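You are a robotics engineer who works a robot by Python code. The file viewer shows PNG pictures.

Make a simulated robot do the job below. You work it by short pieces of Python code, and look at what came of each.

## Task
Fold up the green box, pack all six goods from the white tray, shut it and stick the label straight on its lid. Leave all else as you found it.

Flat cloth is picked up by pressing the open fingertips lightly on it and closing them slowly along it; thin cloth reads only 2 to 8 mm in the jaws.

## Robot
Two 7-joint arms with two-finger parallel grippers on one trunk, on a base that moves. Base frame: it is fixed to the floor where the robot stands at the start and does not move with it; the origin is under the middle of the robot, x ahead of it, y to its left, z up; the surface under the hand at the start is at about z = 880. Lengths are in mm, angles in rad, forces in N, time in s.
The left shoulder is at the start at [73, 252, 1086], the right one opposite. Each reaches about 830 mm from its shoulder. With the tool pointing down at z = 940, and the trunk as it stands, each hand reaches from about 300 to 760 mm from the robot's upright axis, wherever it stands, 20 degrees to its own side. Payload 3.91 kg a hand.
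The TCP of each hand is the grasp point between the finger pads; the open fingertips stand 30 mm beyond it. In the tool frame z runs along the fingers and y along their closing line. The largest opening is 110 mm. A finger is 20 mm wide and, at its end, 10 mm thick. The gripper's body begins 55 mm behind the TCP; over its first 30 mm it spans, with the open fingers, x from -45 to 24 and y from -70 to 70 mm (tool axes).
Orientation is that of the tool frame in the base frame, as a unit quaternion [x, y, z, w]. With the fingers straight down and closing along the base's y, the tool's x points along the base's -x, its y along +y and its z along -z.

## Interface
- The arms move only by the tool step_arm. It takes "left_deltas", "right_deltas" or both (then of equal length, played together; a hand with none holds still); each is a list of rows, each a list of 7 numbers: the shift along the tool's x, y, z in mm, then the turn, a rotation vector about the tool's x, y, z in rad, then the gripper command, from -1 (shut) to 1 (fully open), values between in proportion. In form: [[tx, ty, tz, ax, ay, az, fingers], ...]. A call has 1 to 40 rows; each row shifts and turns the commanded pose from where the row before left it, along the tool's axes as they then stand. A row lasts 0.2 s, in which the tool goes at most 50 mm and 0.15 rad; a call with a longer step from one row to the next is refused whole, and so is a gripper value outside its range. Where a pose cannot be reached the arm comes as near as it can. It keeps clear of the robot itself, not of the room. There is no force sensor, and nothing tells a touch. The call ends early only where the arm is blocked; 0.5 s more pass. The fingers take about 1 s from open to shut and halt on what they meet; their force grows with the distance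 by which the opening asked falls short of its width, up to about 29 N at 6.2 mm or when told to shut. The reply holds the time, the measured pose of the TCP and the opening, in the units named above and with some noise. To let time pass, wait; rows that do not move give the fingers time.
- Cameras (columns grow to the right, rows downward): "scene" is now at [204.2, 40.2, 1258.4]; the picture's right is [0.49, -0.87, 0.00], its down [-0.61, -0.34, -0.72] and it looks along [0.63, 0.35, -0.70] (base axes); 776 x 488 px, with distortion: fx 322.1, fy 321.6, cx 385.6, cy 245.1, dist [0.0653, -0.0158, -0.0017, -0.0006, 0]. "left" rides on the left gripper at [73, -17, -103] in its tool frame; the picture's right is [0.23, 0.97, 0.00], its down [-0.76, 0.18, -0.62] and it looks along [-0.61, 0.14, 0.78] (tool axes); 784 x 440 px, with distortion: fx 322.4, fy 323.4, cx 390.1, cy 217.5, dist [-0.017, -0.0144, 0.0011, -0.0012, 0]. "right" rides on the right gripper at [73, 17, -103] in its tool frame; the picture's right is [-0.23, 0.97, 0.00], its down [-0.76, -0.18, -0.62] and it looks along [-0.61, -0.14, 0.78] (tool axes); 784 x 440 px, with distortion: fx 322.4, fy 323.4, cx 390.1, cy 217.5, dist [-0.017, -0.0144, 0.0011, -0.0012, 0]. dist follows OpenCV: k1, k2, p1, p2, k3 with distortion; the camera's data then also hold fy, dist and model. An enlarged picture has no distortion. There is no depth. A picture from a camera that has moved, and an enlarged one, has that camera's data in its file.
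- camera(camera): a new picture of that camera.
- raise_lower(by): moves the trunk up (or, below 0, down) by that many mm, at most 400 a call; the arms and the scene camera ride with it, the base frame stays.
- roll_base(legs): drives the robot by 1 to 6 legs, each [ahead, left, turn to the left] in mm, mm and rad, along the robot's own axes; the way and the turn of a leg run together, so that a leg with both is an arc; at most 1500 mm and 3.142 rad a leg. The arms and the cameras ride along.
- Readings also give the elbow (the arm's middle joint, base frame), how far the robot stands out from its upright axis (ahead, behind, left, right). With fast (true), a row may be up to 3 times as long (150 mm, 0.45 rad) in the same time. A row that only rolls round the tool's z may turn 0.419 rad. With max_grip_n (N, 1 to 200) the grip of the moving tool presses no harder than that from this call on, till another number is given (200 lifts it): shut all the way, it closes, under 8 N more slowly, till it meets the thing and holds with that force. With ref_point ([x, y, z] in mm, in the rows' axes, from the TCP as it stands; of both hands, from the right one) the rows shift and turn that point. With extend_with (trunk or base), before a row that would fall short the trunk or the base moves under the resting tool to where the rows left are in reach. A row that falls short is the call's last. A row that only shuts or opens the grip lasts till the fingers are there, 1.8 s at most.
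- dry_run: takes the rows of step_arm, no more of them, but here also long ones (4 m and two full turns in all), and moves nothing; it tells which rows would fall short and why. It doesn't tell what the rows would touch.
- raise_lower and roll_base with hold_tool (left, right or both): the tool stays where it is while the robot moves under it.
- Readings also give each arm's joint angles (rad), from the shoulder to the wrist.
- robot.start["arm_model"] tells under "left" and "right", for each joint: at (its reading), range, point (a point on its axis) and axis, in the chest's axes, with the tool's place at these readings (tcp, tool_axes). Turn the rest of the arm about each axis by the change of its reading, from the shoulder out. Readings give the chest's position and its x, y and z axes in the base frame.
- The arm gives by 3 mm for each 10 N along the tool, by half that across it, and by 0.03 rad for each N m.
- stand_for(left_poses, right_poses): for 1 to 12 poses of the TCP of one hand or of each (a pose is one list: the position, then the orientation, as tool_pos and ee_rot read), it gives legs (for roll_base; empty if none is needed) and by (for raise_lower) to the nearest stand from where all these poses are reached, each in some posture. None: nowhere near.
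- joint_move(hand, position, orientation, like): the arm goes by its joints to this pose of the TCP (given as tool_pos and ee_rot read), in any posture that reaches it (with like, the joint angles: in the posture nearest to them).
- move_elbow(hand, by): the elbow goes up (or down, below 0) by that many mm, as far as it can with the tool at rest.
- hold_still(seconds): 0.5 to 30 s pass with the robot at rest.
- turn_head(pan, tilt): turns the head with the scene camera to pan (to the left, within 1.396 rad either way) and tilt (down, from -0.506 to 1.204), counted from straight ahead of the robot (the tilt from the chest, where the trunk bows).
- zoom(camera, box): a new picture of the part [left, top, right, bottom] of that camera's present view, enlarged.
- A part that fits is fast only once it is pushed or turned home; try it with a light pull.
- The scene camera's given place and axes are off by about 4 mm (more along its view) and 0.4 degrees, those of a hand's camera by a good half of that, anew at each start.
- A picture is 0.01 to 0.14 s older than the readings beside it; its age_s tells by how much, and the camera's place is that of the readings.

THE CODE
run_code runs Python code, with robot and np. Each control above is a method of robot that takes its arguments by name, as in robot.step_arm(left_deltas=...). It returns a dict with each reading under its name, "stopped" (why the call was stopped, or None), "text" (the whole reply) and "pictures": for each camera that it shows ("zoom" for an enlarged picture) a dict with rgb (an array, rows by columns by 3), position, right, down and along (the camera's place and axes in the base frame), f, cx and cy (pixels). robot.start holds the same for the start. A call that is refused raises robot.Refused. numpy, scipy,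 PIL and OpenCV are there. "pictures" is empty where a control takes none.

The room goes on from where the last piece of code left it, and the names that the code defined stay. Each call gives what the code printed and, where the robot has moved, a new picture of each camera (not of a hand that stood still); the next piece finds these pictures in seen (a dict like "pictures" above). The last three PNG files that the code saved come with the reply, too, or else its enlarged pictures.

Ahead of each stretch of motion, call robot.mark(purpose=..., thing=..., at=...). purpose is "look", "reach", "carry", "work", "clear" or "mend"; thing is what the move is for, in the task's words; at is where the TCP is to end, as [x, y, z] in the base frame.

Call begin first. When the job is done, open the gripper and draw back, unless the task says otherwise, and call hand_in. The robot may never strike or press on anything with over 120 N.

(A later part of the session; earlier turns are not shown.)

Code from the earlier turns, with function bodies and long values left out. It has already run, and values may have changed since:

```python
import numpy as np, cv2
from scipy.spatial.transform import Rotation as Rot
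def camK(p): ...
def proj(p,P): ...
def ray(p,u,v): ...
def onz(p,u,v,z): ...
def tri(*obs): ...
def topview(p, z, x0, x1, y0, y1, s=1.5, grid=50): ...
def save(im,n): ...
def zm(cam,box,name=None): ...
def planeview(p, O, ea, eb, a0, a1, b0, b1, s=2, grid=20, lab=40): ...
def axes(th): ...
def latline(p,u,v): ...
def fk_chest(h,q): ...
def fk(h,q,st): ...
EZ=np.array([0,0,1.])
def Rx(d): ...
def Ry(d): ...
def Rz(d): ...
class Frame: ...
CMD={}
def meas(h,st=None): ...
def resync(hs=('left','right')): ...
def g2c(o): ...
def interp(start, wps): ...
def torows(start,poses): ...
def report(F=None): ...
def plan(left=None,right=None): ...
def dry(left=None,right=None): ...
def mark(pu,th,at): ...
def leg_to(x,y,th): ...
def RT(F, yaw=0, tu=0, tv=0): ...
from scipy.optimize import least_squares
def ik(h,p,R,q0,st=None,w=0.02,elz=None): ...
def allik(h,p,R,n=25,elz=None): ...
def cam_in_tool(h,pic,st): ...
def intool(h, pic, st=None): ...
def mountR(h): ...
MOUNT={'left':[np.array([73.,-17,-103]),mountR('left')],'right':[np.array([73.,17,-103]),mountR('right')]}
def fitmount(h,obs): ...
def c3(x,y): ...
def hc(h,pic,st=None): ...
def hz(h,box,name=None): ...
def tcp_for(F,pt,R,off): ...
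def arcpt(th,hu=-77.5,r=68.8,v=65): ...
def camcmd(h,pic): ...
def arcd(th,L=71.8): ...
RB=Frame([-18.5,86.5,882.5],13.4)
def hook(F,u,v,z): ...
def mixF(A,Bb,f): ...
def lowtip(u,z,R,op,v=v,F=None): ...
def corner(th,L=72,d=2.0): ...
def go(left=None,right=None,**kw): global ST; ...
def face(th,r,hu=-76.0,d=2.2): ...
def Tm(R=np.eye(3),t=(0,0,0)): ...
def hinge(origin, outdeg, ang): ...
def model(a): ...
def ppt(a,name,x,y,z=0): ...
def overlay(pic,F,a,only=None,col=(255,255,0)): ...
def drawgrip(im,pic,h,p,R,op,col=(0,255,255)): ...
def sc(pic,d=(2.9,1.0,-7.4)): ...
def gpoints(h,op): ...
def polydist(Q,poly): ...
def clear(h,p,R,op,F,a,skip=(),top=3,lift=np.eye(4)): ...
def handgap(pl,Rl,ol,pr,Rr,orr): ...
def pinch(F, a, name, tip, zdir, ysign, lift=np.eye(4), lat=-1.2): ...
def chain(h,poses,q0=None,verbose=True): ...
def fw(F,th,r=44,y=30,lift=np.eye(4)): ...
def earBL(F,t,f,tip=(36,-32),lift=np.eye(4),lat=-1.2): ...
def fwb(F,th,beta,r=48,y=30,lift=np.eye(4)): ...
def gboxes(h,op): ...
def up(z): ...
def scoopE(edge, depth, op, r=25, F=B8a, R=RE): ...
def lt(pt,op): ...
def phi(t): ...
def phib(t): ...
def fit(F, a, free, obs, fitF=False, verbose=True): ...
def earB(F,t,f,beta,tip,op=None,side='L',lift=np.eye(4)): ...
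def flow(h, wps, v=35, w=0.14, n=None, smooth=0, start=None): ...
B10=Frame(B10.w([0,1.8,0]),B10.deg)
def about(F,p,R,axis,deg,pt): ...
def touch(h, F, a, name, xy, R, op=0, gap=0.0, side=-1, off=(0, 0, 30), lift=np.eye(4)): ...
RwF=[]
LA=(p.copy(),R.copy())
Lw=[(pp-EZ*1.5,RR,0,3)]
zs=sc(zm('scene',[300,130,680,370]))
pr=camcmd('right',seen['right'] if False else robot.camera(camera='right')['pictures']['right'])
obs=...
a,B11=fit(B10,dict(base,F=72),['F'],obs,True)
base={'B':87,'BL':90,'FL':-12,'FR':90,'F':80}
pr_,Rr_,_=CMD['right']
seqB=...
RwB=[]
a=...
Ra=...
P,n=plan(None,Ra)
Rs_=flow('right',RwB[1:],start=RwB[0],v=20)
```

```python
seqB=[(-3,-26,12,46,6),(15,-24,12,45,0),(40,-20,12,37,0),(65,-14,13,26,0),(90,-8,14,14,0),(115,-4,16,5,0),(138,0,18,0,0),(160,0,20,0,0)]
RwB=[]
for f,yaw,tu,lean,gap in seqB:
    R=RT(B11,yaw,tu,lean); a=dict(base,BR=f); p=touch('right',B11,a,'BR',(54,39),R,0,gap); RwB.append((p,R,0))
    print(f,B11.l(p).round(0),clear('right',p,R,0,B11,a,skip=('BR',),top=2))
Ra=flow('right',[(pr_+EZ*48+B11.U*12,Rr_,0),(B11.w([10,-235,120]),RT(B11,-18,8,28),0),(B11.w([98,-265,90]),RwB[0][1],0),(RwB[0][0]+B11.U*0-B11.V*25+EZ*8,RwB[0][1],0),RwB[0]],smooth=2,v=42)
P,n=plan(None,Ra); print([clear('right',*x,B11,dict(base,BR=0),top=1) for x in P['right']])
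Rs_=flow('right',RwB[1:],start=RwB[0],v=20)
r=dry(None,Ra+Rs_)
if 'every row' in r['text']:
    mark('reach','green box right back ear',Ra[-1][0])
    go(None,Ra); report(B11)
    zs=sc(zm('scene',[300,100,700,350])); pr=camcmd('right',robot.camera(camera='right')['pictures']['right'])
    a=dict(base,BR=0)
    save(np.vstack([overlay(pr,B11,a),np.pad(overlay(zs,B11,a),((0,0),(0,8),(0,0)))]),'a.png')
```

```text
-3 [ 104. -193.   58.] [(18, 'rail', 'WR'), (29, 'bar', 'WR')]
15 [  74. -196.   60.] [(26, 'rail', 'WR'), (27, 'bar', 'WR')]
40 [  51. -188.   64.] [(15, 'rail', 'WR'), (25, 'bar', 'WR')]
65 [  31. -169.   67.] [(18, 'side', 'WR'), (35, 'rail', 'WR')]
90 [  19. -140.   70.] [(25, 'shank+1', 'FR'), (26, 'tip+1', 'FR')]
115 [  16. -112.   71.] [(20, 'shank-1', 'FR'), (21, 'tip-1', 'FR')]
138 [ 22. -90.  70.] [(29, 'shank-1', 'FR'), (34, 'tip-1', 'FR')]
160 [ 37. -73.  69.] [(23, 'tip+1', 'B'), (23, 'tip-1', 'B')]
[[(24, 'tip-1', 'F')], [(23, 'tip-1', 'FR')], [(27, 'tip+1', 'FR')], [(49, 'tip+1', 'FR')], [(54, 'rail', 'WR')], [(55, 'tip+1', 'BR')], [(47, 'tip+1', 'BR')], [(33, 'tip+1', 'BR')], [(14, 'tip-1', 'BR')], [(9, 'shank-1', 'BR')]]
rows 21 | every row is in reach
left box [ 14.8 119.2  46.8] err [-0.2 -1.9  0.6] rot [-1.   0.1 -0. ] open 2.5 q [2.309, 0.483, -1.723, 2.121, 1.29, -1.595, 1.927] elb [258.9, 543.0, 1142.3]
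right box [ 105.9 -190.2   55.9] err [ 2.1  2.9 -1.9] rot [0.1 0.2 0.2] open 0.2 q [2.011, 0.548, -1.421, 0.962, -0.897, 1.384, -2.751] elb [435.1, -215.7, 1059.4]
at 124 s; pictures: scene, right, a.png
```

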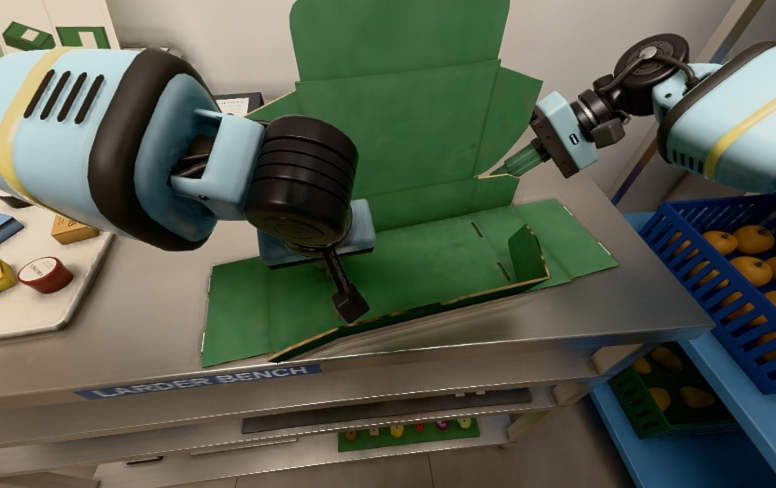

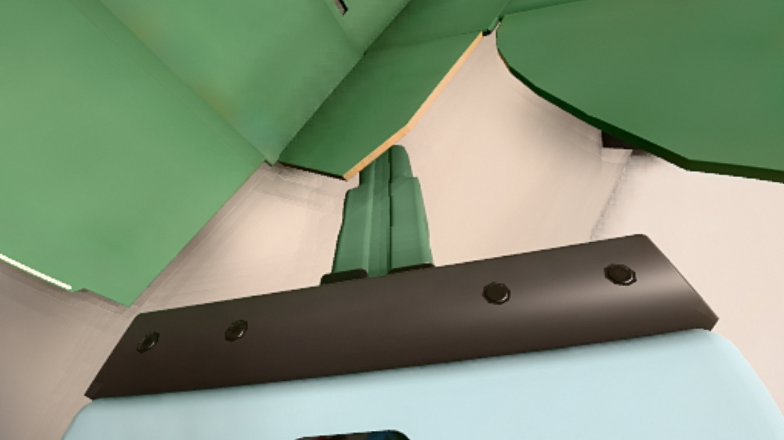

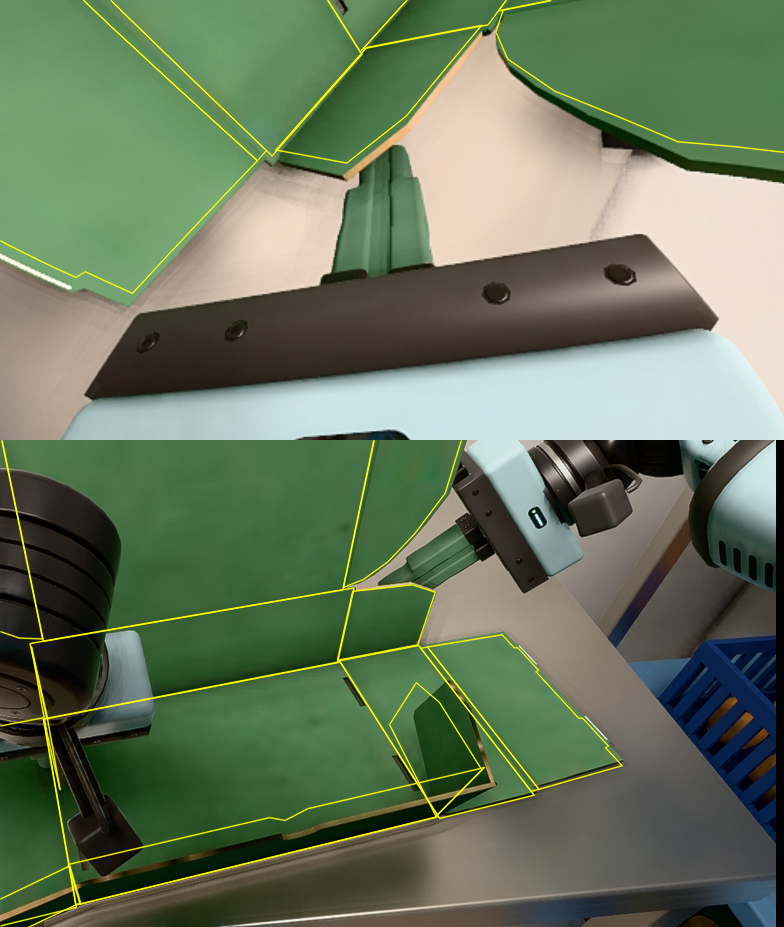

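```python
obs=[(zs,'F',72,119.5,(494,345)),(zs,'F',72,11,(311,390)),(zs,'FR',73,-55,(446,242)),(zs,'FR',73,-5,(414,268))]
a,_=fit(B11,dict(base,F=72,FR=75),['F','FR'],obs)
B11=Frame(B11.w([0.5,-1.5,0]),B11.deg)
base.update(F=a['F'],FR=a['FR'])
seqB=[(15,-24,12,45,0),(40,-20,12,37,0),(65,-14,13,26,0),(90,-8,14,14,0),(115,-4,16,5,0),(138,0,18,0,0),(155,0,20,0,0),(169,0,22,0,0)]
RwB=[]
for f,yaw,tu,lean,gap in seqB:
    R=RT(B11,yaw,tu,lean); a=dict(base,BR=f); p=touch('right',B11,a,'BR',(53,39),R,0,gap); RwB.append((p,R,0))
    print(f,B11.l(p).round(0),clear('right',p,R,0,B11,a,skip=('BR',),top=2))
Rs_=flow('right',RwB,v=20)
mark('work','green box right back ear',Rs_[-1][0])
go(None,Rs_); report(B11)
zs=sc(zm('scene',[300,100,700,350])); pr=camcmd('right',robot.camera(camera='right')['pictures']['right'])
a=dict(base,BR=169)
save(np.vstack([overlay(pr,B11,a),np.pad(overlay(zs,B11,a),((0,0),(0,8),(0,0)))]),'a.png')
```

```text
{'F': 70.4, 'FR': 80.6}  res [-0.2  0.8  2.1 -0.5  0.9  0.4 -0.7  4.2]
15 [  74. -195.   60.] [(25, 'rail', 'WR'), (26, 'bar', 'WR')]
40 [  52. -187.   64.] [(14, 'rail', 'WR'), (24, 'bar', 'WR')]
65 [  32. -169.   67.] [(17, 'side', 'WR'), (34, 'rail', 'WR')]
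90 [  20. -140.   70.] [(30, 'tip-1', 'FR'), (30, 'tip+1', 'FR')]
115 [  17. -113.   71.] [(28, 'shank-1', 'FR'), (30, 'tip-1', 'FR')]
138 [ 23. -90.  70.] [(38, 'tip+1', 'B'), (38, 'tip-1', 'B')]
155 [ 33. -77.  69.] [(27, 'tip-1', 'B'), (27, 'tip+1', 'B')]
169 [ 45. -69.  68.] [(14, 'tip-1', 'B'), (14, 'tip+1', 'B')]
left box [ 14.4 120.9  46.4] err [-0.1 -1.7  0.2] rot [-0.6  0.3  0.2] open 2.5 q [2.304, 0.478, -1.728, 2.115, 1.288, -1.595, 1.925] elb [261.7, 541.3, 1142.5]
right box [ 46.1 -68.7  65.9] err [ 0.8  0.7 -2.1] rot [ 0.2 -0.1  0.1] open 0.2 q [2.318, 0.482, -1.724, 1.794, -1.731, 1.267, -2.1] elb [433.3, -194.9, 1147.0]
at 126 s; pictures: scene, right, a.png
```

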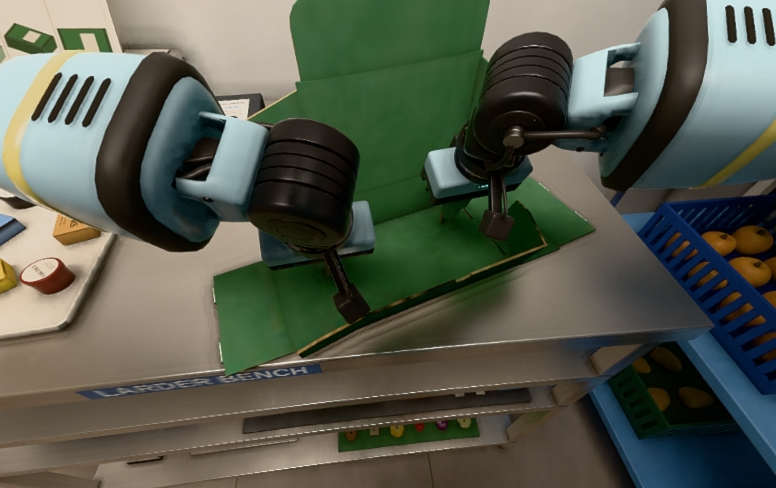

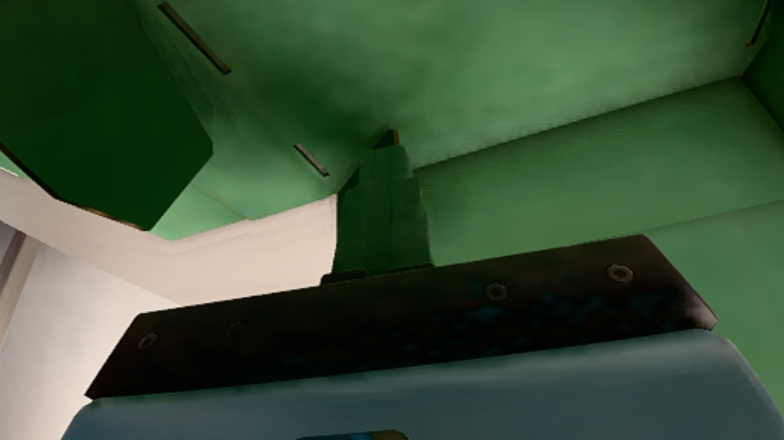

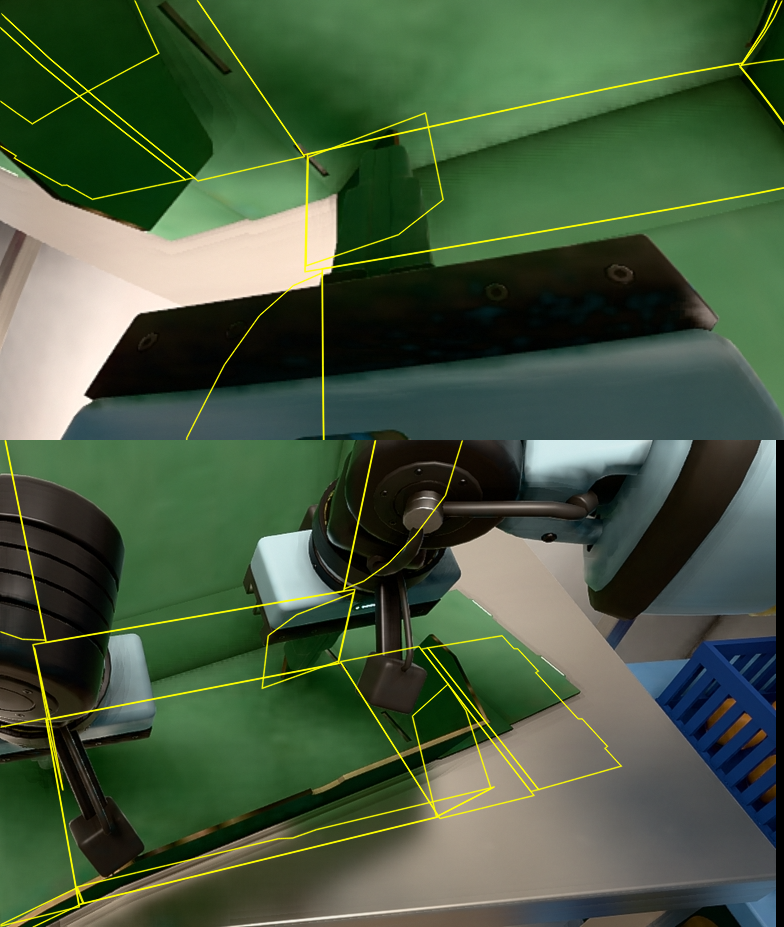

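```python
obs=[(pr,'bottom',-57,-115.5,(161,4)),(pr,'bottom',-25,-115.5,(229,72)),(pr,'bottom',25,-115.5,(297,145)),(pr,'bottom',57,-115.5,(327,175)),(pr,'bottom',77.5,119,(743,77)),(pr,'OR',72.5,79,(249,219)),(pr,'IR',70,73,(168,240)),
     (zs,'IR',70,-73,(580,252)),(pr,'BR',73,5,(394,130)),(pr,'FR',73,-5,(213,148)),(pr,'FR',73,-55,(150,231)),(zs,'F',72,119.5,(488,283))]
a,B12=fit(B11,dict(base,BR=130),['BR','F','FR'],obs,True); print(RB.l(B12.O),B12.deg-13.4,'left corner moved',B12.w([77.5,119,0])-B11.w([77.5,119,0]))
RwB=[]
for f,yaw,tu in((140,-10,18),(153,-10,20),(163,-10,21),(172,-10,22)):
    R=RT(B12,yaw,tu,0); aa=dict(a,BR=f); p=touch('right',B12,aa,'BR',(53,39),R,0,0); RwB.append((p,R,0))
    print(f,B12.l(p).round(0),clear('right',p,R,0,B12,aa,skip=('BR',),top=2))
p,R,g=CMD['left']; pp,RR=about(B12,p,R,[1,0,0],1.5,[0,119,0]); Lw=[(pp-EZ*2.5,RR,0,2)]
Rs_=[(*CMD['right'],2)]+flow('right',RwB,v=12)
r=dry(Lw,Rs_)
```

```text
{'BR': 143.2, 'F': 70.7, 'FR': 80.2} [ 23.9 -10.4   9. ] res [ 2.1 -0.8  0.4 -0.7 -0.1 -2.  -0.5 -1.4 -8.3 -5.6  2.1 -0.4  4.2 -1.2
  0.9  3.3  0.  -0.1  0.7  0.9 -0.6 -1.2  0.  -0.8]
[517.48739744 -22.97176518   0.        ] 26.744176498204865 left corner moved [3.68184162 2.41729726 0.        ]
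140 [ 24. -89.  70.] [(32, 'side', 'D'), (35, 'tip+1', 'B')]
153 [ 31. -79.  69.] [(27, 'tip+1', 'B'), (28, 'side', 'D')]
163 [ 39. -73.  69.] [(19, 'tip+1', 'B'), (21, 'tip-1', 'B')]
172 [ 47. -68.  68.] [(11, 'tip+1', 'B'), (12, 'tip-1', 'B')]
rows 8 | every row is in reach
at 127 s; pictures: scene
```

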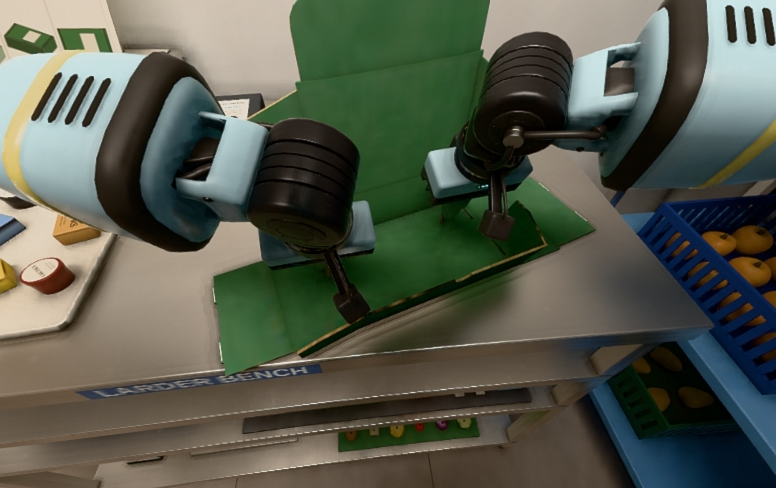

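```python
pold=dict(pr); p_,R_=RwF[-1][:2]; p_=p_+B10.R@np.array([0.65,0,-0.8]); pold['position']=p_+R_@MOUNT['right'][0]; pold['right'],pold['down'],pold['along']=MOUNT['right'][1]@R_.T
Bt=Frame(B11.w([-0.5,1.5,0]),B11.deg)
_=fit(Bt,dict(base,F=73,FR=150),['F','FR'],[(pold,'F',72,119.5,(251,133)),(pold,'FR',73,-55,(446,149)),(pold,'FR',73,-5,(443,131))])
zq=camcmd('right',zm('right',[290,100,490,230])); save(overlay(zq,B12,a,only=['BR','B']),'a.png')
```

```text
{'F': 73.5, 'FR': 159.8}  res [ 1.6 -0.3  0.1 -0.6 -2.9  0.2]
at 127 s; pictures: a.png
```

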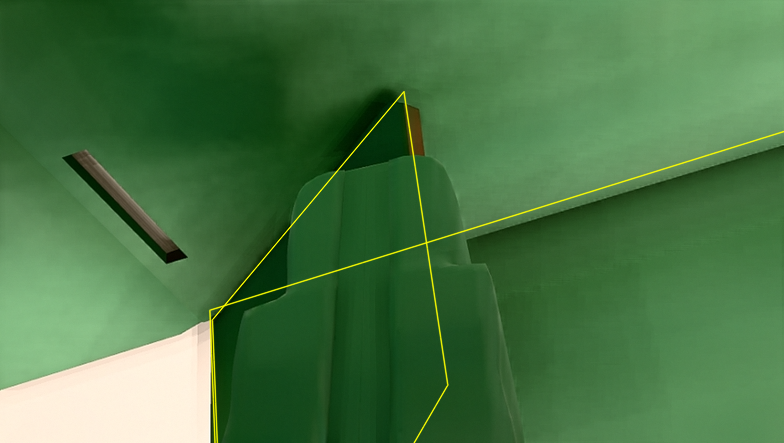

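```python
mark('work','green box right back ear',Rs_[-1][0])
go(Lw,Rs_); report(B12)
zs=sc(zm('scene',[300,100,700,350])); pr=camcmd('right',robot.camera(camera='right')['pictures']['right'])
aa=dict(a,BR=170)
save(np.vstack([overlay(pr,B12,aa),np.pad(overlay(zs,B12,aa),((0,0),(0,8),(0,0)))]),'a.png')
```

```text
left box [ 11.5 131.2  45.7] err [ 0.1 -0.4  1.7] rot [-1.4 -0.2  0.1] open 2.5 q [2.304, 0.466, -1.733, 2.108, 1.285, -1.604, 1.927] elb [260.2, 539.4, 1144.7]
right box [ 47.5 -68.4  65.8] err [ 0.3  0.1 -2.1] rot [ 0.1 -0.2  0.4] open 0.2 q [2.295, 0.438, -1.714, 1.63, -1.665, 1.21, -2.21] elb [437.9, -179.2, 1142.6]
at 129 s; pictures: scene, right, a.png
```

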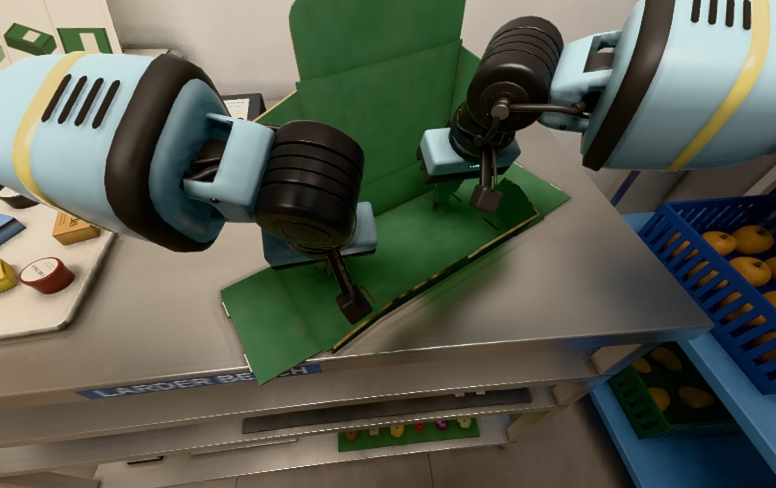

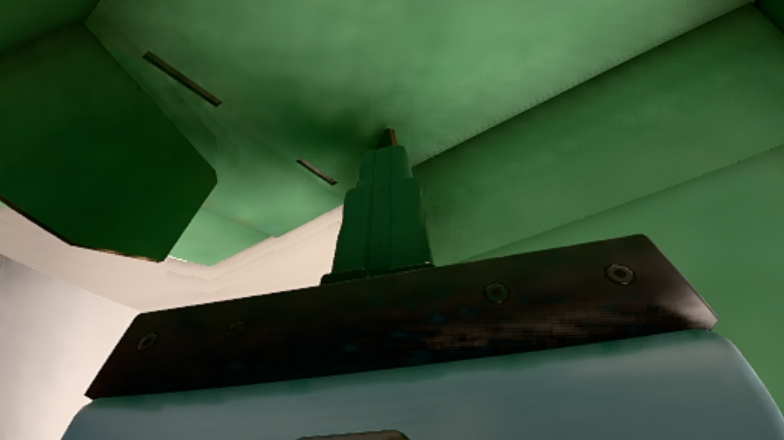

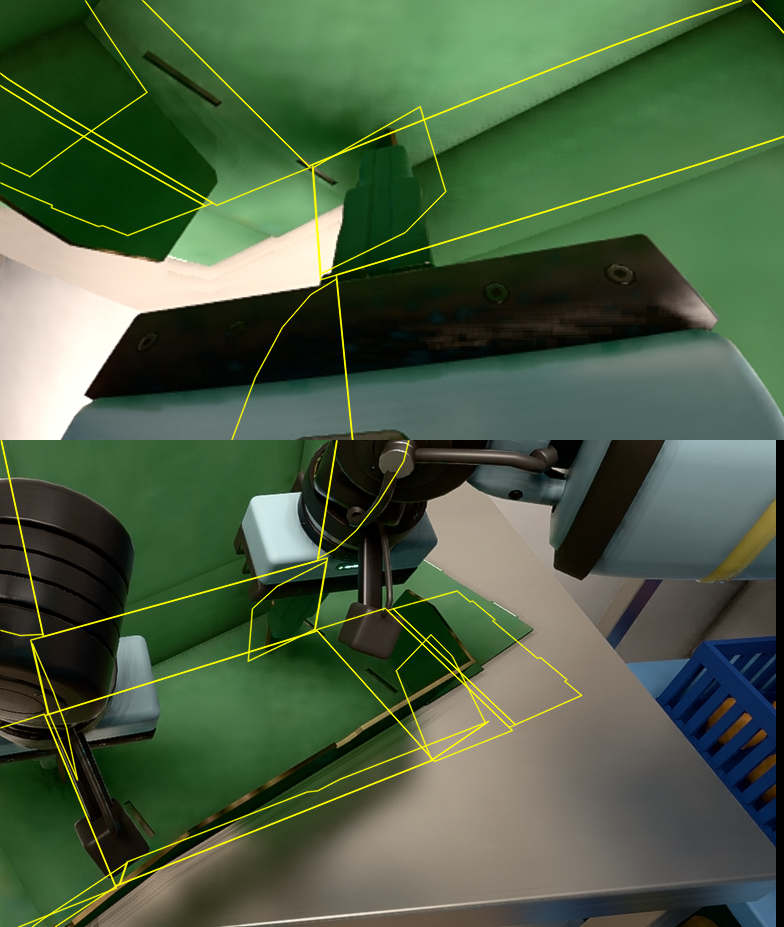

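```python
ps=sc(seen['scene'])
obs=[(pr,'bottom',-57,-115.5,(146,54)),(pr,'bottom',-25,-115.5,(219,104)),(pr,'bottom',25,-115.5,(299,160)),(pr,'bottom',57,-115.5,(335,183)),(pr,'bottom',77.5,119,(752,3)),(pr,'OR',72.5,79,(275,236)),(pr,'IR',70,73,(212,266)),
     (zs,'IR',70,-73,(533,192)),(pr,'BR',73,5,(392,129)),(pr,'FR',73,-5,(217,175)),(pr,'FR',73,-55,(165,261)),(zs,'F',72,119.5,(477,222)),(ps,'D',151.5,-110.5,(463,40)),(ps,'D',151.5,110.5,(296,82))]
a,B13=fit(B12,dict(a),['BR','F','FR','B'],obs,True); print(RB.l(B13.O),B13.deg-13.4)
pl_=camcmd('left',robot.camera(camera='left')['pictures']['left'])
a['BL']=72
save(np.vstack([overlay(pl_,B13,a),np.pad(overlay(ps,B13,a),((0,0),(0,8),(0,0)))]),'a.png')
print('corner',RB.l(B13.w([77.5,119,0])),RB.l(B10.w([77.5,119,0])))
```

```text
{'BR': 145.9, 'F': 70.2, 'FR': 81.7, 'B': 90.0} [ 23.4 -13.6  10.3] res [ 1.3 -0.5  0.8 -0.5 -0.3 -1.5 -0.6 -0.4 -5.  -2.4  1.   0.1 -1.5 -1.3
  0.8 -0.4  0.2 -0.7  1.9  1.9 -1.2 -0.2 -1.5 -0.8 -1.  -0.2 -0.6  2.7]
[544.52915909 -24.54880654   0.        ] 37.035378042379804
corner [534.71994408 117.12345363   0.        ] [527.68038047 119.01853006   0.        ]
at 129 s; pictures: a.png
```

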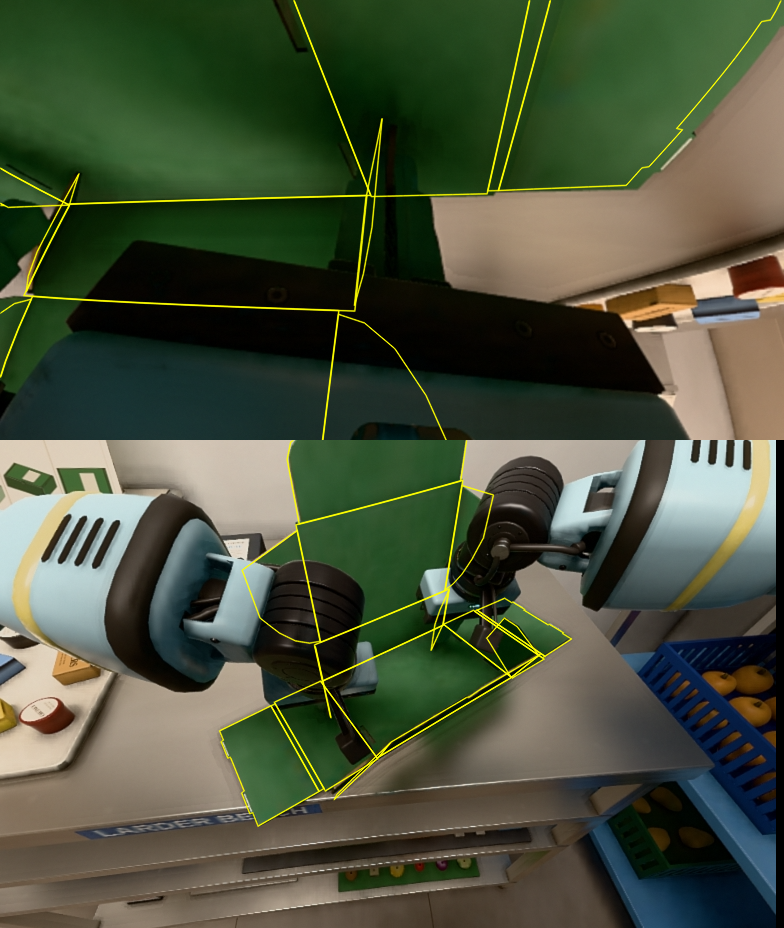

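```python
B13=Frame(B13.w([0.5,2,0]),B13.deg)
cor=np.array([77.5,119,0]); C=Frame(B10.O+(B13.w(cor)-B10.w(cor)),B10.deg)
B14=Frame(RB.w([492,-10,0]),13.4+6)
def carry(Fa,Fb,p,R): return Fb.w(Fa.l(p)),Fb.R@Fa.R.T@R
def swing(Fa,Fb,f):
    deg=Fa.deg+(Fb.deg-Fa.deg)*f; c=Fa.w(cor)+(Fb.w(cor)-Fa.w(cor))*f; return Frame(c-Rz(deg)@cor,deg)
LA2=(LA[0]-EZ*1.5,LA[1])
base=dict(B=90,BL=80,F=70,FR=81,FL=-12,BR=75)
def hookF(F,yaw): R=RT(F,yaw,0,0); return touch('right',F,base,'F',(7,55),R,0,0,side=1),R,0
h0=hookF(B13,-20); print(B13.l(h0[0]))
Ra=flow('right',[(B13.w([0,-62,60]),RT(B13,-16,10,0),0),(h0[0]+B13.U*14+EZ*2,h0[1],0),h0],smooth=1,v=32)
fs=[.05,.15,.29,.43,.57,.71,.85,.95,1]
Rs_=[(*hookF(swing(B13,B14,f),-20*(1-f)),1) for f in fs]
Lw=[(*LA2,0,2),(*LA2,0,len(Ra)-2)]+[(*carry(C,swing(C,B14,f),*LA2),0,1) for f in fs]
P,n=plan(Lw,Ra+Rs_); print([handgap(*x,*y) for x,y in zip(P['left'],P['right'])])
print([clear('right',*x,B13,base,top=1) for x in P['right'][:len(Ra)]])
r=dry(Lw,Ra+Rs_)
if 'every row' in r['text']:
    mark('mend','green box',Rs_[-1][0])
    go(Lw,Ra+Rs_); report(B14)
    ps=sc(robot.camera(camera='scene')['pictures']['scene']); pr=camcmd('right',robot.camera(camera='right')['pictures']['right']); pl_=camcmd('left',robot.camera(camera='left')['pictures']['left'])
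    base['BL']=90
    save(np.vstack([overlay(pr,B14,base),np.pad(overlay(ps,B14,base),((0,0),(0,8),(0,0)))]),'a.png')
```

```text
[-68.57633248 -55.          40.69719377]
[92, 97, 99, 103, 107, 106, 103, 98, 93, 87, 81, 75, 70, 67]
[[(33, 'tip-1', 'bottom')], [(28, 'tip-1', 'bottom')], [(20, 'tip-1', 'bottom')], [(13, 'tip-1', 'bottom')], [(0, 'tip-1', 'F')]]
rows 14 | every row is in reach
left box [  8.6 122.2  46.8] err [-0.5  0.2  0.7] rot [-0.   0.3  0.2] open 2.1 q [2.286, 0.571, -1.723, 2.112, 1.241, -1.485, 1.679] elb [241.2, 566.0, 1136.6]
right box [-69.1 -54.3  38.2] err [ 2.   0.7 -1.6] rot [ 0.1 -0.1  0.4] open 0.2 q [2.311, 0.459, -1.728, 1.986, -1.428, 1.436, -1.752] elb [434.4, -188.0, 1143.9]
at 132 s; pictures: scene, right, left, a.png
```

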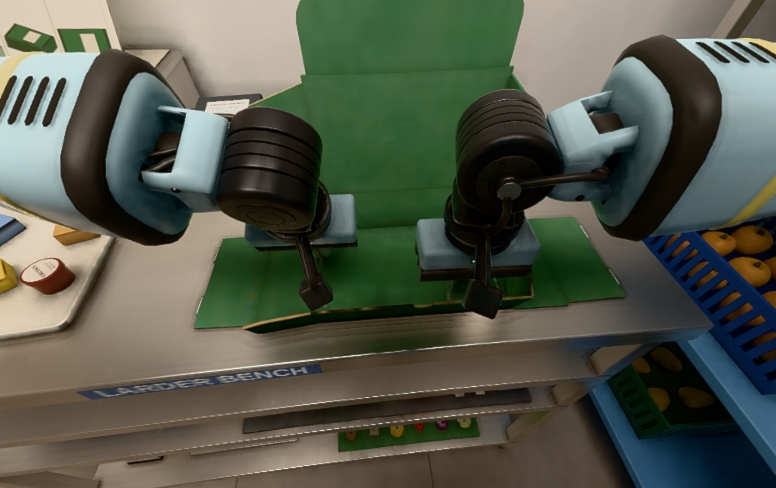

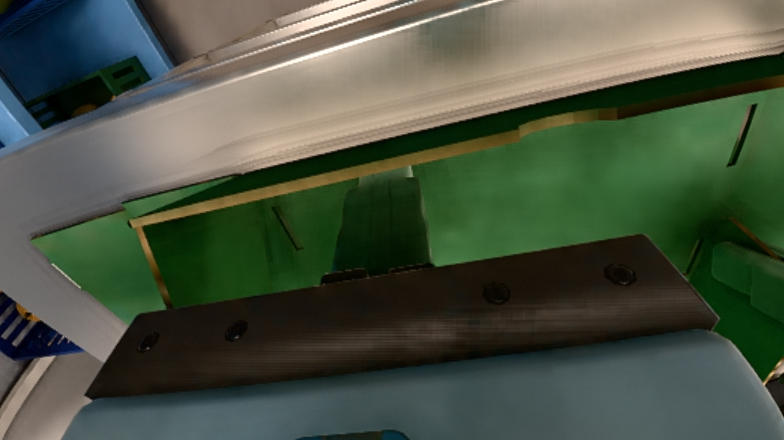

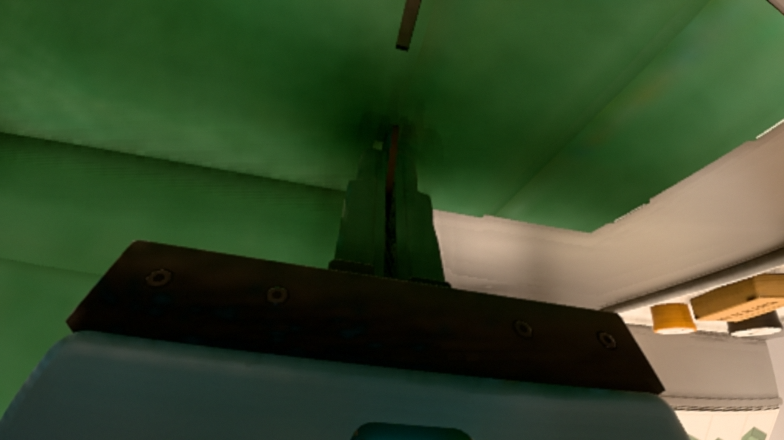

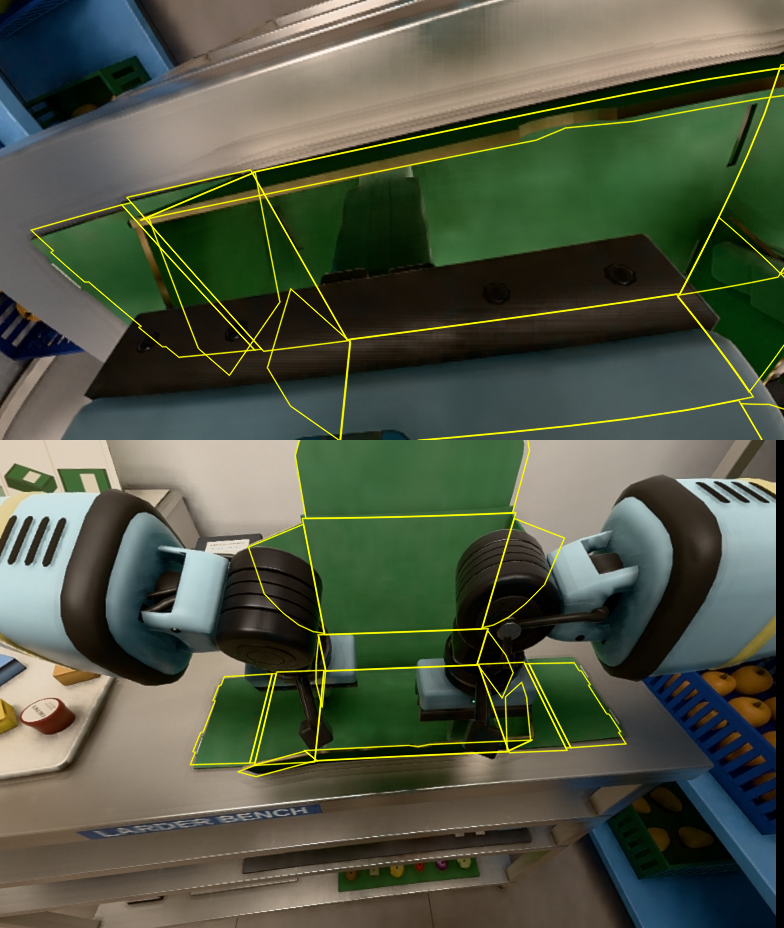

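```python
c14=B14.w(cor); B15=Frame(c14-Rz(13.4-8)@cor,13.4-8); print(RB.l(B15.O),RB.l(B15.w([-74,-271,0])),RB.l(B15.w([-77.5,-122,0])))
LU=carry(C,B14,*LA2)      # left pose, wall upright, in frame B14
def Lpose(F,lean):
    p,R=carry(B14,F,*LU); return about(F,p,R,[0,1,0],lean,[77.5,0,0])
fs=[.12,.37,.65,.9,1]
Rs_=[(*hookF(swing(B14,B15,f),0),1) for f in fs]
Lw=[(*Lpose(swing(B14,B15,f),0),0,1) for f in fs]+[(*Lpose(B15,d),0,1) for d in(0,0,3,8,12,13)]
Rsc=RT(B15,0,0,30)
pS=touch('right',B15,base,'IR',(57,-58),Rsc,0,0); print(B15.l(pS))
pre=pS-B15.V*22+EZ*22
hk=Rs_[-1]
Ra=flow('right',[(hk[0]+B15.U*10+EZ*45,hk[1],0),(hk[0]+B15.U*12+EZ*100,hk[1],0),(B15.w([-58,-230,135]),RT(B15,0,0,18),0),(pre+EZ*25-B15.V*5,Rsc,0),(pre,Rsc,0)],start=hk[:3],smooth=2,v=44)
base['B']=77
P,n=plan(Lw,Rs_+Ra); print([handgap(*x,*y) for x,y in zip(P['left'],P['right'])])
print([clear('right',*x,B15,base,top=1) for x in P['right'][5:]])
r=dry(Lw,Rs_+Ra)
if 'every row' in r['text']:
    mark('reach','green box right side wall',pre)
    go(Lw,Rs_+Ra); report(B15)
    zs=sc(zm('scene',[300,130,700,380])); pr=camcmd('right',robot.camera(camera='right')['pictures']['right'])
    save(np.vstack([overlay(pr,B15,base),np.pad(overlay(zs,B15,base),((0,0),(0,8),(0,0)))]),'a.png')
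```

```text
[463.32918542   9.3930766    0.        ] [ 352.33343797 -248.67076056    0.        ] [ 369.60429178 -100.63371247    0.        ]
[ -58.         -272.7         -35.39101879]
[67, 67, 67, 67, 67, 68, 68, 94, 139, 185, 229, 269, 300, 324, 344, 346]
[[(13, 'tip+1', 'F')], [(32, 'tip+1', 'F')], [(47, 'tip-1', 'FR')], [(28, 'tip-1', 'FR')], [(33, 'tip+1', 'FR')], [(56, 'tip+1', 'FR')], [(79, 'tip-1', 'IR')], [(49, 'tip-1', 'IR')], [(13, 'tip-1', 'IR')], [(-22, 'tip-1', 'table')], [(-42, 'tip-1', 'table')]]
rows 16 | every row is in reach
STOPPED stopped in row 16 (right hand): the arm was blocked; the commanded pose is now the measured one []
left box [ 22.3 120.1  67.4] err [0. 0. 0.] rot [0. 0. 0.] open 2.1 q [2.325, 0.627, -1.674, 1.955, 1.527, -1.436, 1.194] elb [229.4, 577.8, 1142.6]
right box [ -53.9 -291.9   24.3] err [0. 0. 0.] rot [0. 0. 0.] open 0.2 q [2.065, 1.506, -1.592, 2.347, -1.288, 1.038, -2.288] elb [237.6, -452.9, 1079.7]
at 136 s; pictures: scene, right, left, a.png
```

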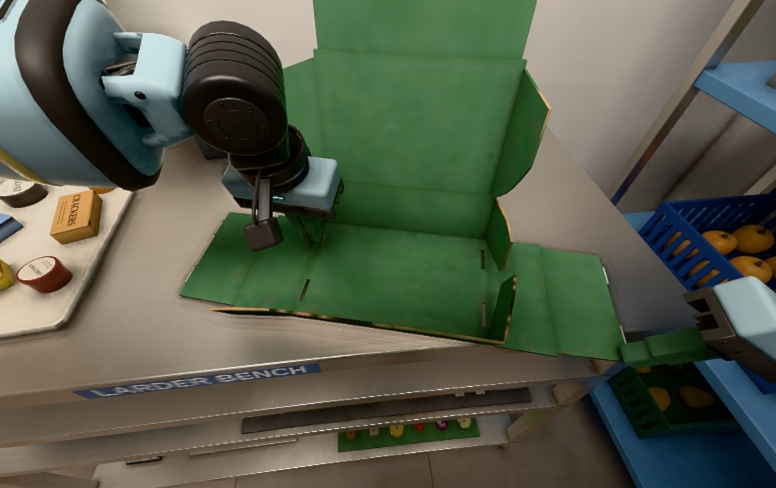

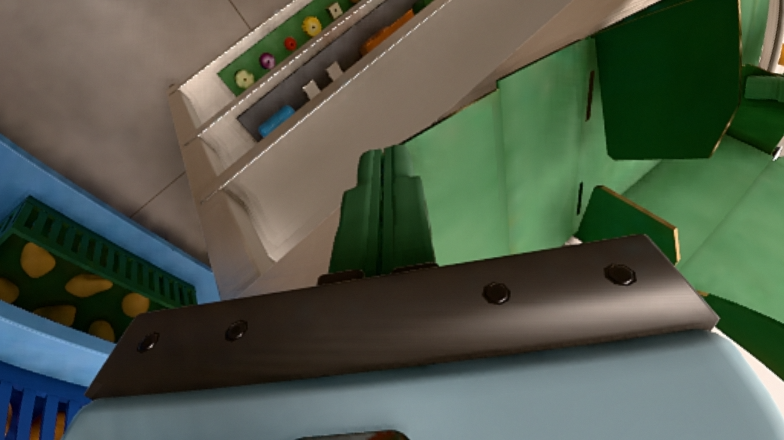

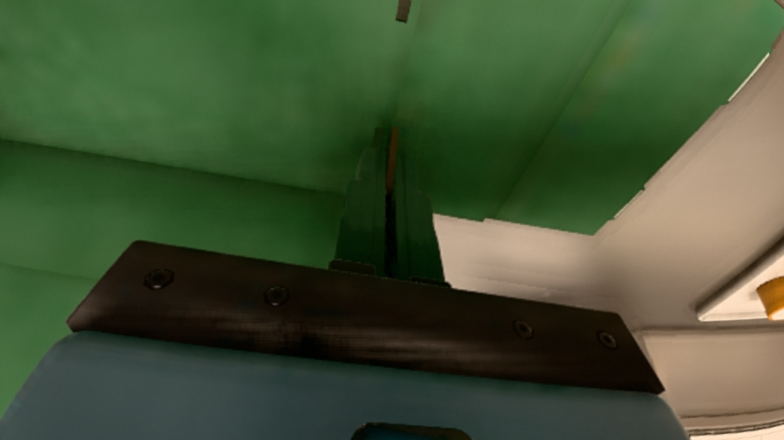

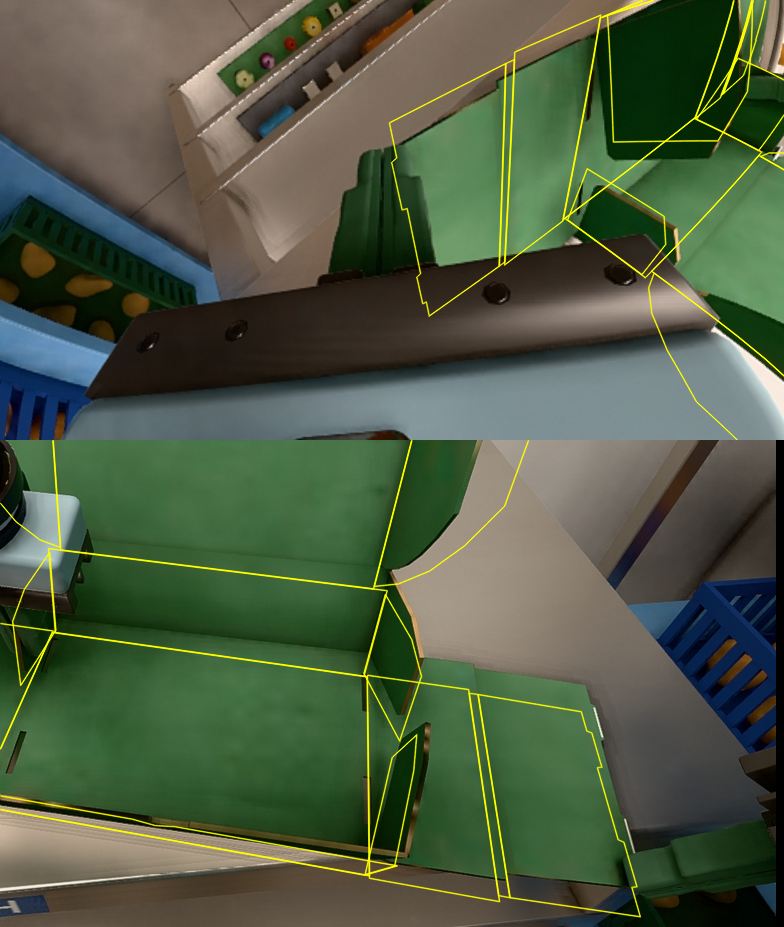

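```python
CMD['left'][2]=0; CMD['right'][2]=0
import inspect
print(base)
```

```text
{'B': 77, 'BL': 90, 'F': 70, 'FR': 81, 'FL': -12, 'BR': 75}
at 136 s; pictures: none, as the robot has not moved
```

```python
s0=sc(robot.camera(camera='scene')['pictures']['scene'])
pr=camcmd('right',robot.camera(camera='right')['pictures']['right'])
pl=camcmd('left',robot.camera(camera='left')['pictures']['left'])
zs=sc(zm('scene',[230,90,690,380]))
save(zs['rgb'],'zs.png'); save(pr['rgb'],'pr.png'); save(pl['rgb'],'pl.png')
print(zs['rgb'].shape); report(B15)
```

```text
(487, 776, 3)
left box [ 22.3 120.1  67.4] err [0. 0. 0.] rot [0. 0. 0.] open 2.1 q [2.325, 0.627, -1.674, 1.955, 1.527, -1.436, 1.194] elb [229.4, 577.8, 1142.6]
right box [ -53.9 -291.9   24.3] err [0. 0. 0.] rot [0. 0. 0.] open 0.2 q [2.065, 1.506, -1.592, 2.347, -1.288, 1.038, -2.288] elb [237.6, -452.9, 1079.7]
at 136 s; pictures: zs.png, pr.png, pl.png
```

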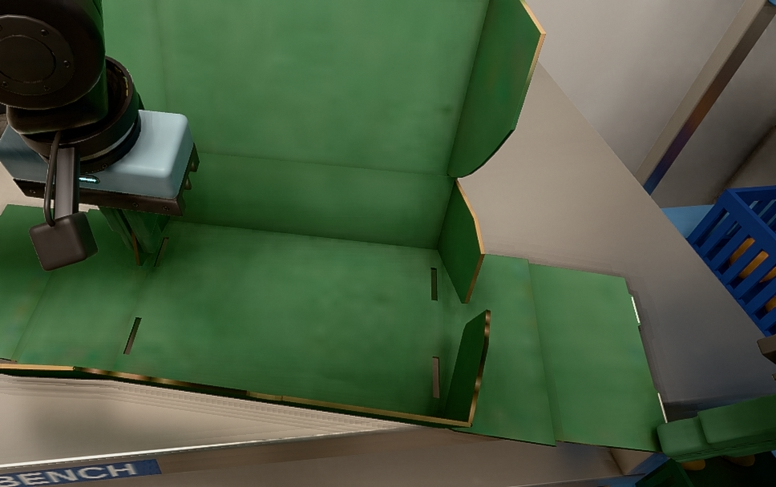

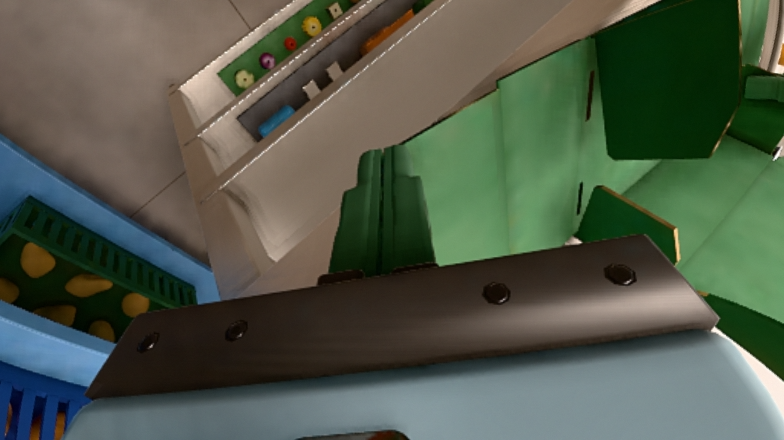

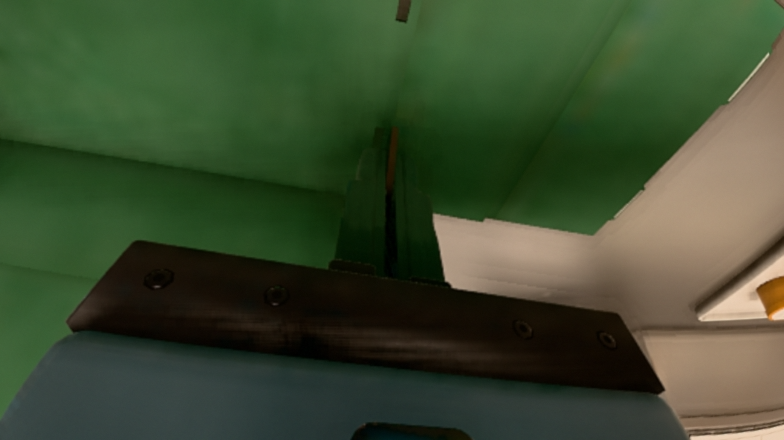

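```python
obs=[(zs,'OR',72.5,79,(528,259)),(zs,'OR',72.5,-79,(555,446)),(zs,'IR',70,73,(627,279)),
 (zs,'bottom',41,-115.5,(434,284)),(zs,'bottom',-41,-115.5,(436,377)),(zs,'bottom',-41,115.5,(132,335)),
 (pr,'OR',72.5,-79,(497,80)),(pr,'bottom',-41,-115.5,(590.5,96)),(pr,'bottom',41,-115.5,(580.5,198))]
a1,B16=fit(B15,base,[],obs,fitF=True)
print(RB.l(B16.w([0,0,0])),B16.deg-RB.deg)
obs2=[(zs,'FR',73,-2.5,(0,0))]
obsw=[(zs,'WR',63,123,(543,35)),(zs,'WR',63,66,(514,129)),(zs,'WR',0,2,(450,176)),(zs,'BR',0,69.5,(456,178)),(zs,'BR',73,2.5,(467,302)),(zs,'BR',73,55,(484,255)),
      (zs,'FR',73,-55,(487,312)),(zs,'FR',0,-69.5,(470,424))]
a2,_=fit(B16,dict(a1,WR=50),['B','D','WR','BR','F','FR'],obsw)
save(overlay(zs,B16,a2),'o1.png'); save(overlay(pr,B16,a2),'o2.png'); save(overlay(pl,B16,a2),'o3.png')
report(B16)
```

```text
{} [10.6 -4.7  1.4] res [ -3.5   8.7   1.3  -1.6  -7.6   5.8  -1.5   5.7  -0.4   0.2   1.6  -1.
   4.1   4.3  -3.7   4.  -10.9  -1.2]
[473.12845232   3.28019868   0.        ] -6.599530219346697
{'B': 73.6, 'D': 0.3, 'WR': 66.2, 'BR': 77.0, 'F': 64.7, 'FR': 81.4}  res [-0.5  0.3  0.5 -0.2 -5.4  2.7 -2.5  6.8 -0.3  4.3  0.3 -5.   0.5 -1.9
  0.4  0.9]
left box [ 14.8 124.5  67.4] err [0. 0. 0.] rot [0. 0. 0.] open 2.1 q [2.325, 0.627, -1.674, 1.955, 1.527, -1.436, 1.194] elb [229.4, 577.8, 1142.6]
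right box [ -71.4 -285.6   24.3] err [0. 0. 0.] rot [0. 0. 0.] open 0.2 q [2.065, 1.506, -1.592, 2.347, -1.288, 1.038, -2.288] elb [237.6, -452.9, 1079.7]
at 136 s; pictures: o1.png, o2.png, o3.png
```

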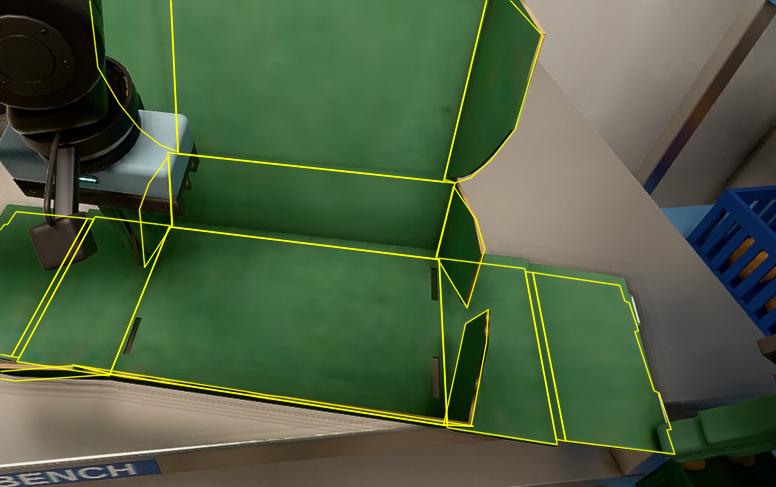

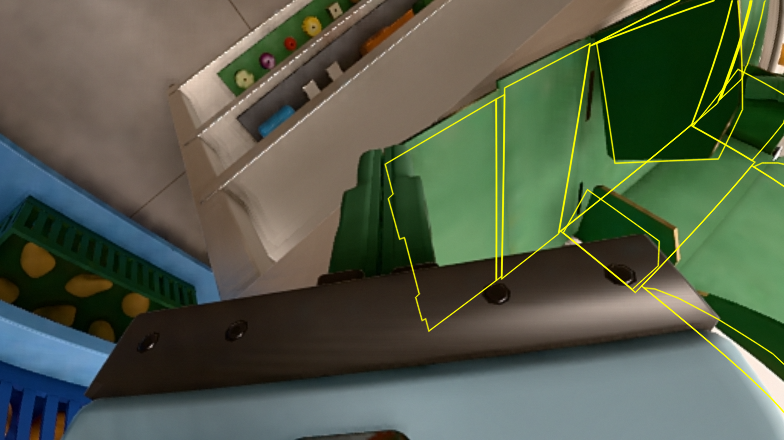

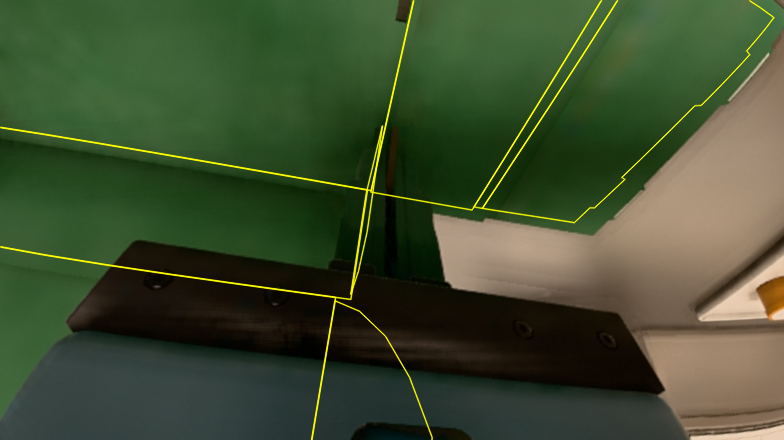

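```python
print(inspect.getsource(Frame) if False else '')
class F6:
    def __init__(s,O,R): s.O=np.array(O,float); s.R=np.array(R); s.U=s.R[:,0]; s.V=s.R[:,1]; s.deg=np.degrees(np.arctan2(s.R[1,0],s.R[0,0]))
    def w(s,p): return np.array(p,float)@s.R.T+s.O
    def l(s,p): return (np.array(p,float)-s.O)@s.R
def fit6(F,a,free,obs,lines=(),wz=0.0,verbose=True):
    O=F.w([0,0,0])
    def un(x):
        aa=dict(a); aa.update(zip(free,x[6:]))
        return aa,F6(O+F.R@x[:3],F.R@Rot.from_rotvec(np.radians(x[3:6])).as_matrix())
    def f(x):
        aa,FF=un(x); Md=model(aa); r=[]
        for pic,nm,px,py,uv in obs:
            P=FF.w((Md[nm][0]@[px,py,0,1])[:3]); r+=list((proj(pic,P)[0]-uv)/pic['f']*np.linalg.norm(P-pic['position']))
        r+=[wz*x[2],wz*x[3]*2,wz*x[4]*1.5]
        return r
    s=least_squares(f,[0]*6+[a.get(k,0) for k in free]); aa,FF=un(s.x)
    if verbose: print({k:round(float(aa[k]),1) for k in free},s.x[:6].round(1),'res',np.round(s.fun,1))
    return aa,FF
obsL=[(pl,'OL',72.5,-79,(485,220)),(pl,'IL',70,-73,(594,235)),(pl,'IL',73,-41,(628,205)),(pl,'IL',73,41,(748,78)),(pl,'bottom',-27,115.5,(403,21))]
obsZ=obs[:6]+[(zs,'bottom',77.5,-119.5,(438,248)),(zs,'IR',73,41,(635,310))]
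for nm,o in(('scene',obsZ),('all',obsZ+obs[6:]+obsL),('hands',obs[6:]+obsL)):
    print(nm); a3,Bx=fit6(B16,a2,[],o)
zr=camcmd('right',zm('right',[330,20,690,260])); save(zr['rgb'],'zr.png')
zs2=sc(zm('scene',[520,250,700,400])); save(zs2['rgb'],'zs2.png')
save(s0['rgb'],'s0.png')
```

```text
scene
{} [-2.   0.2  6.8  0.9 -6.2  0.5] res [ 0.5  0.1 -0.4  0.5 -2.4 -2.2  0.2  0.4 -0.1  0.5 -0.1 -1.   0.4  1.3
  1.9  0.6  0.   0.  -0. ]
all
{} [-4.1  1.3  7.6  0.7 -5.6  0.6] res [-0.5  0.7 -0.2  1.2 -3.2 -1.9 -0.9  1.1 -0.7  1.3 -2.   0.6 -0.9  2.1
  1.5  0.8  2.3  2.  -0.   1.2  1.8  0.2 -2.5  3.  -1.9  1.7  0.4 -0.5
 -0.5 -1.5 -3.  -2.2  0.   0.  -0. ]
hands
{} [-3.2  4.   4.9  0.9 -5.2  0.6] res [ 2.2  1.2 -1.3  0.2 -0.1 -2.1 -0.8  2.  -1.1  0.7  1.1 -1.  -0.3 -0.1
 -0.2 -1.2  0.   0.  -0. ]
at 136 s; pictures: zr.png, zs2.png, s0.png
```

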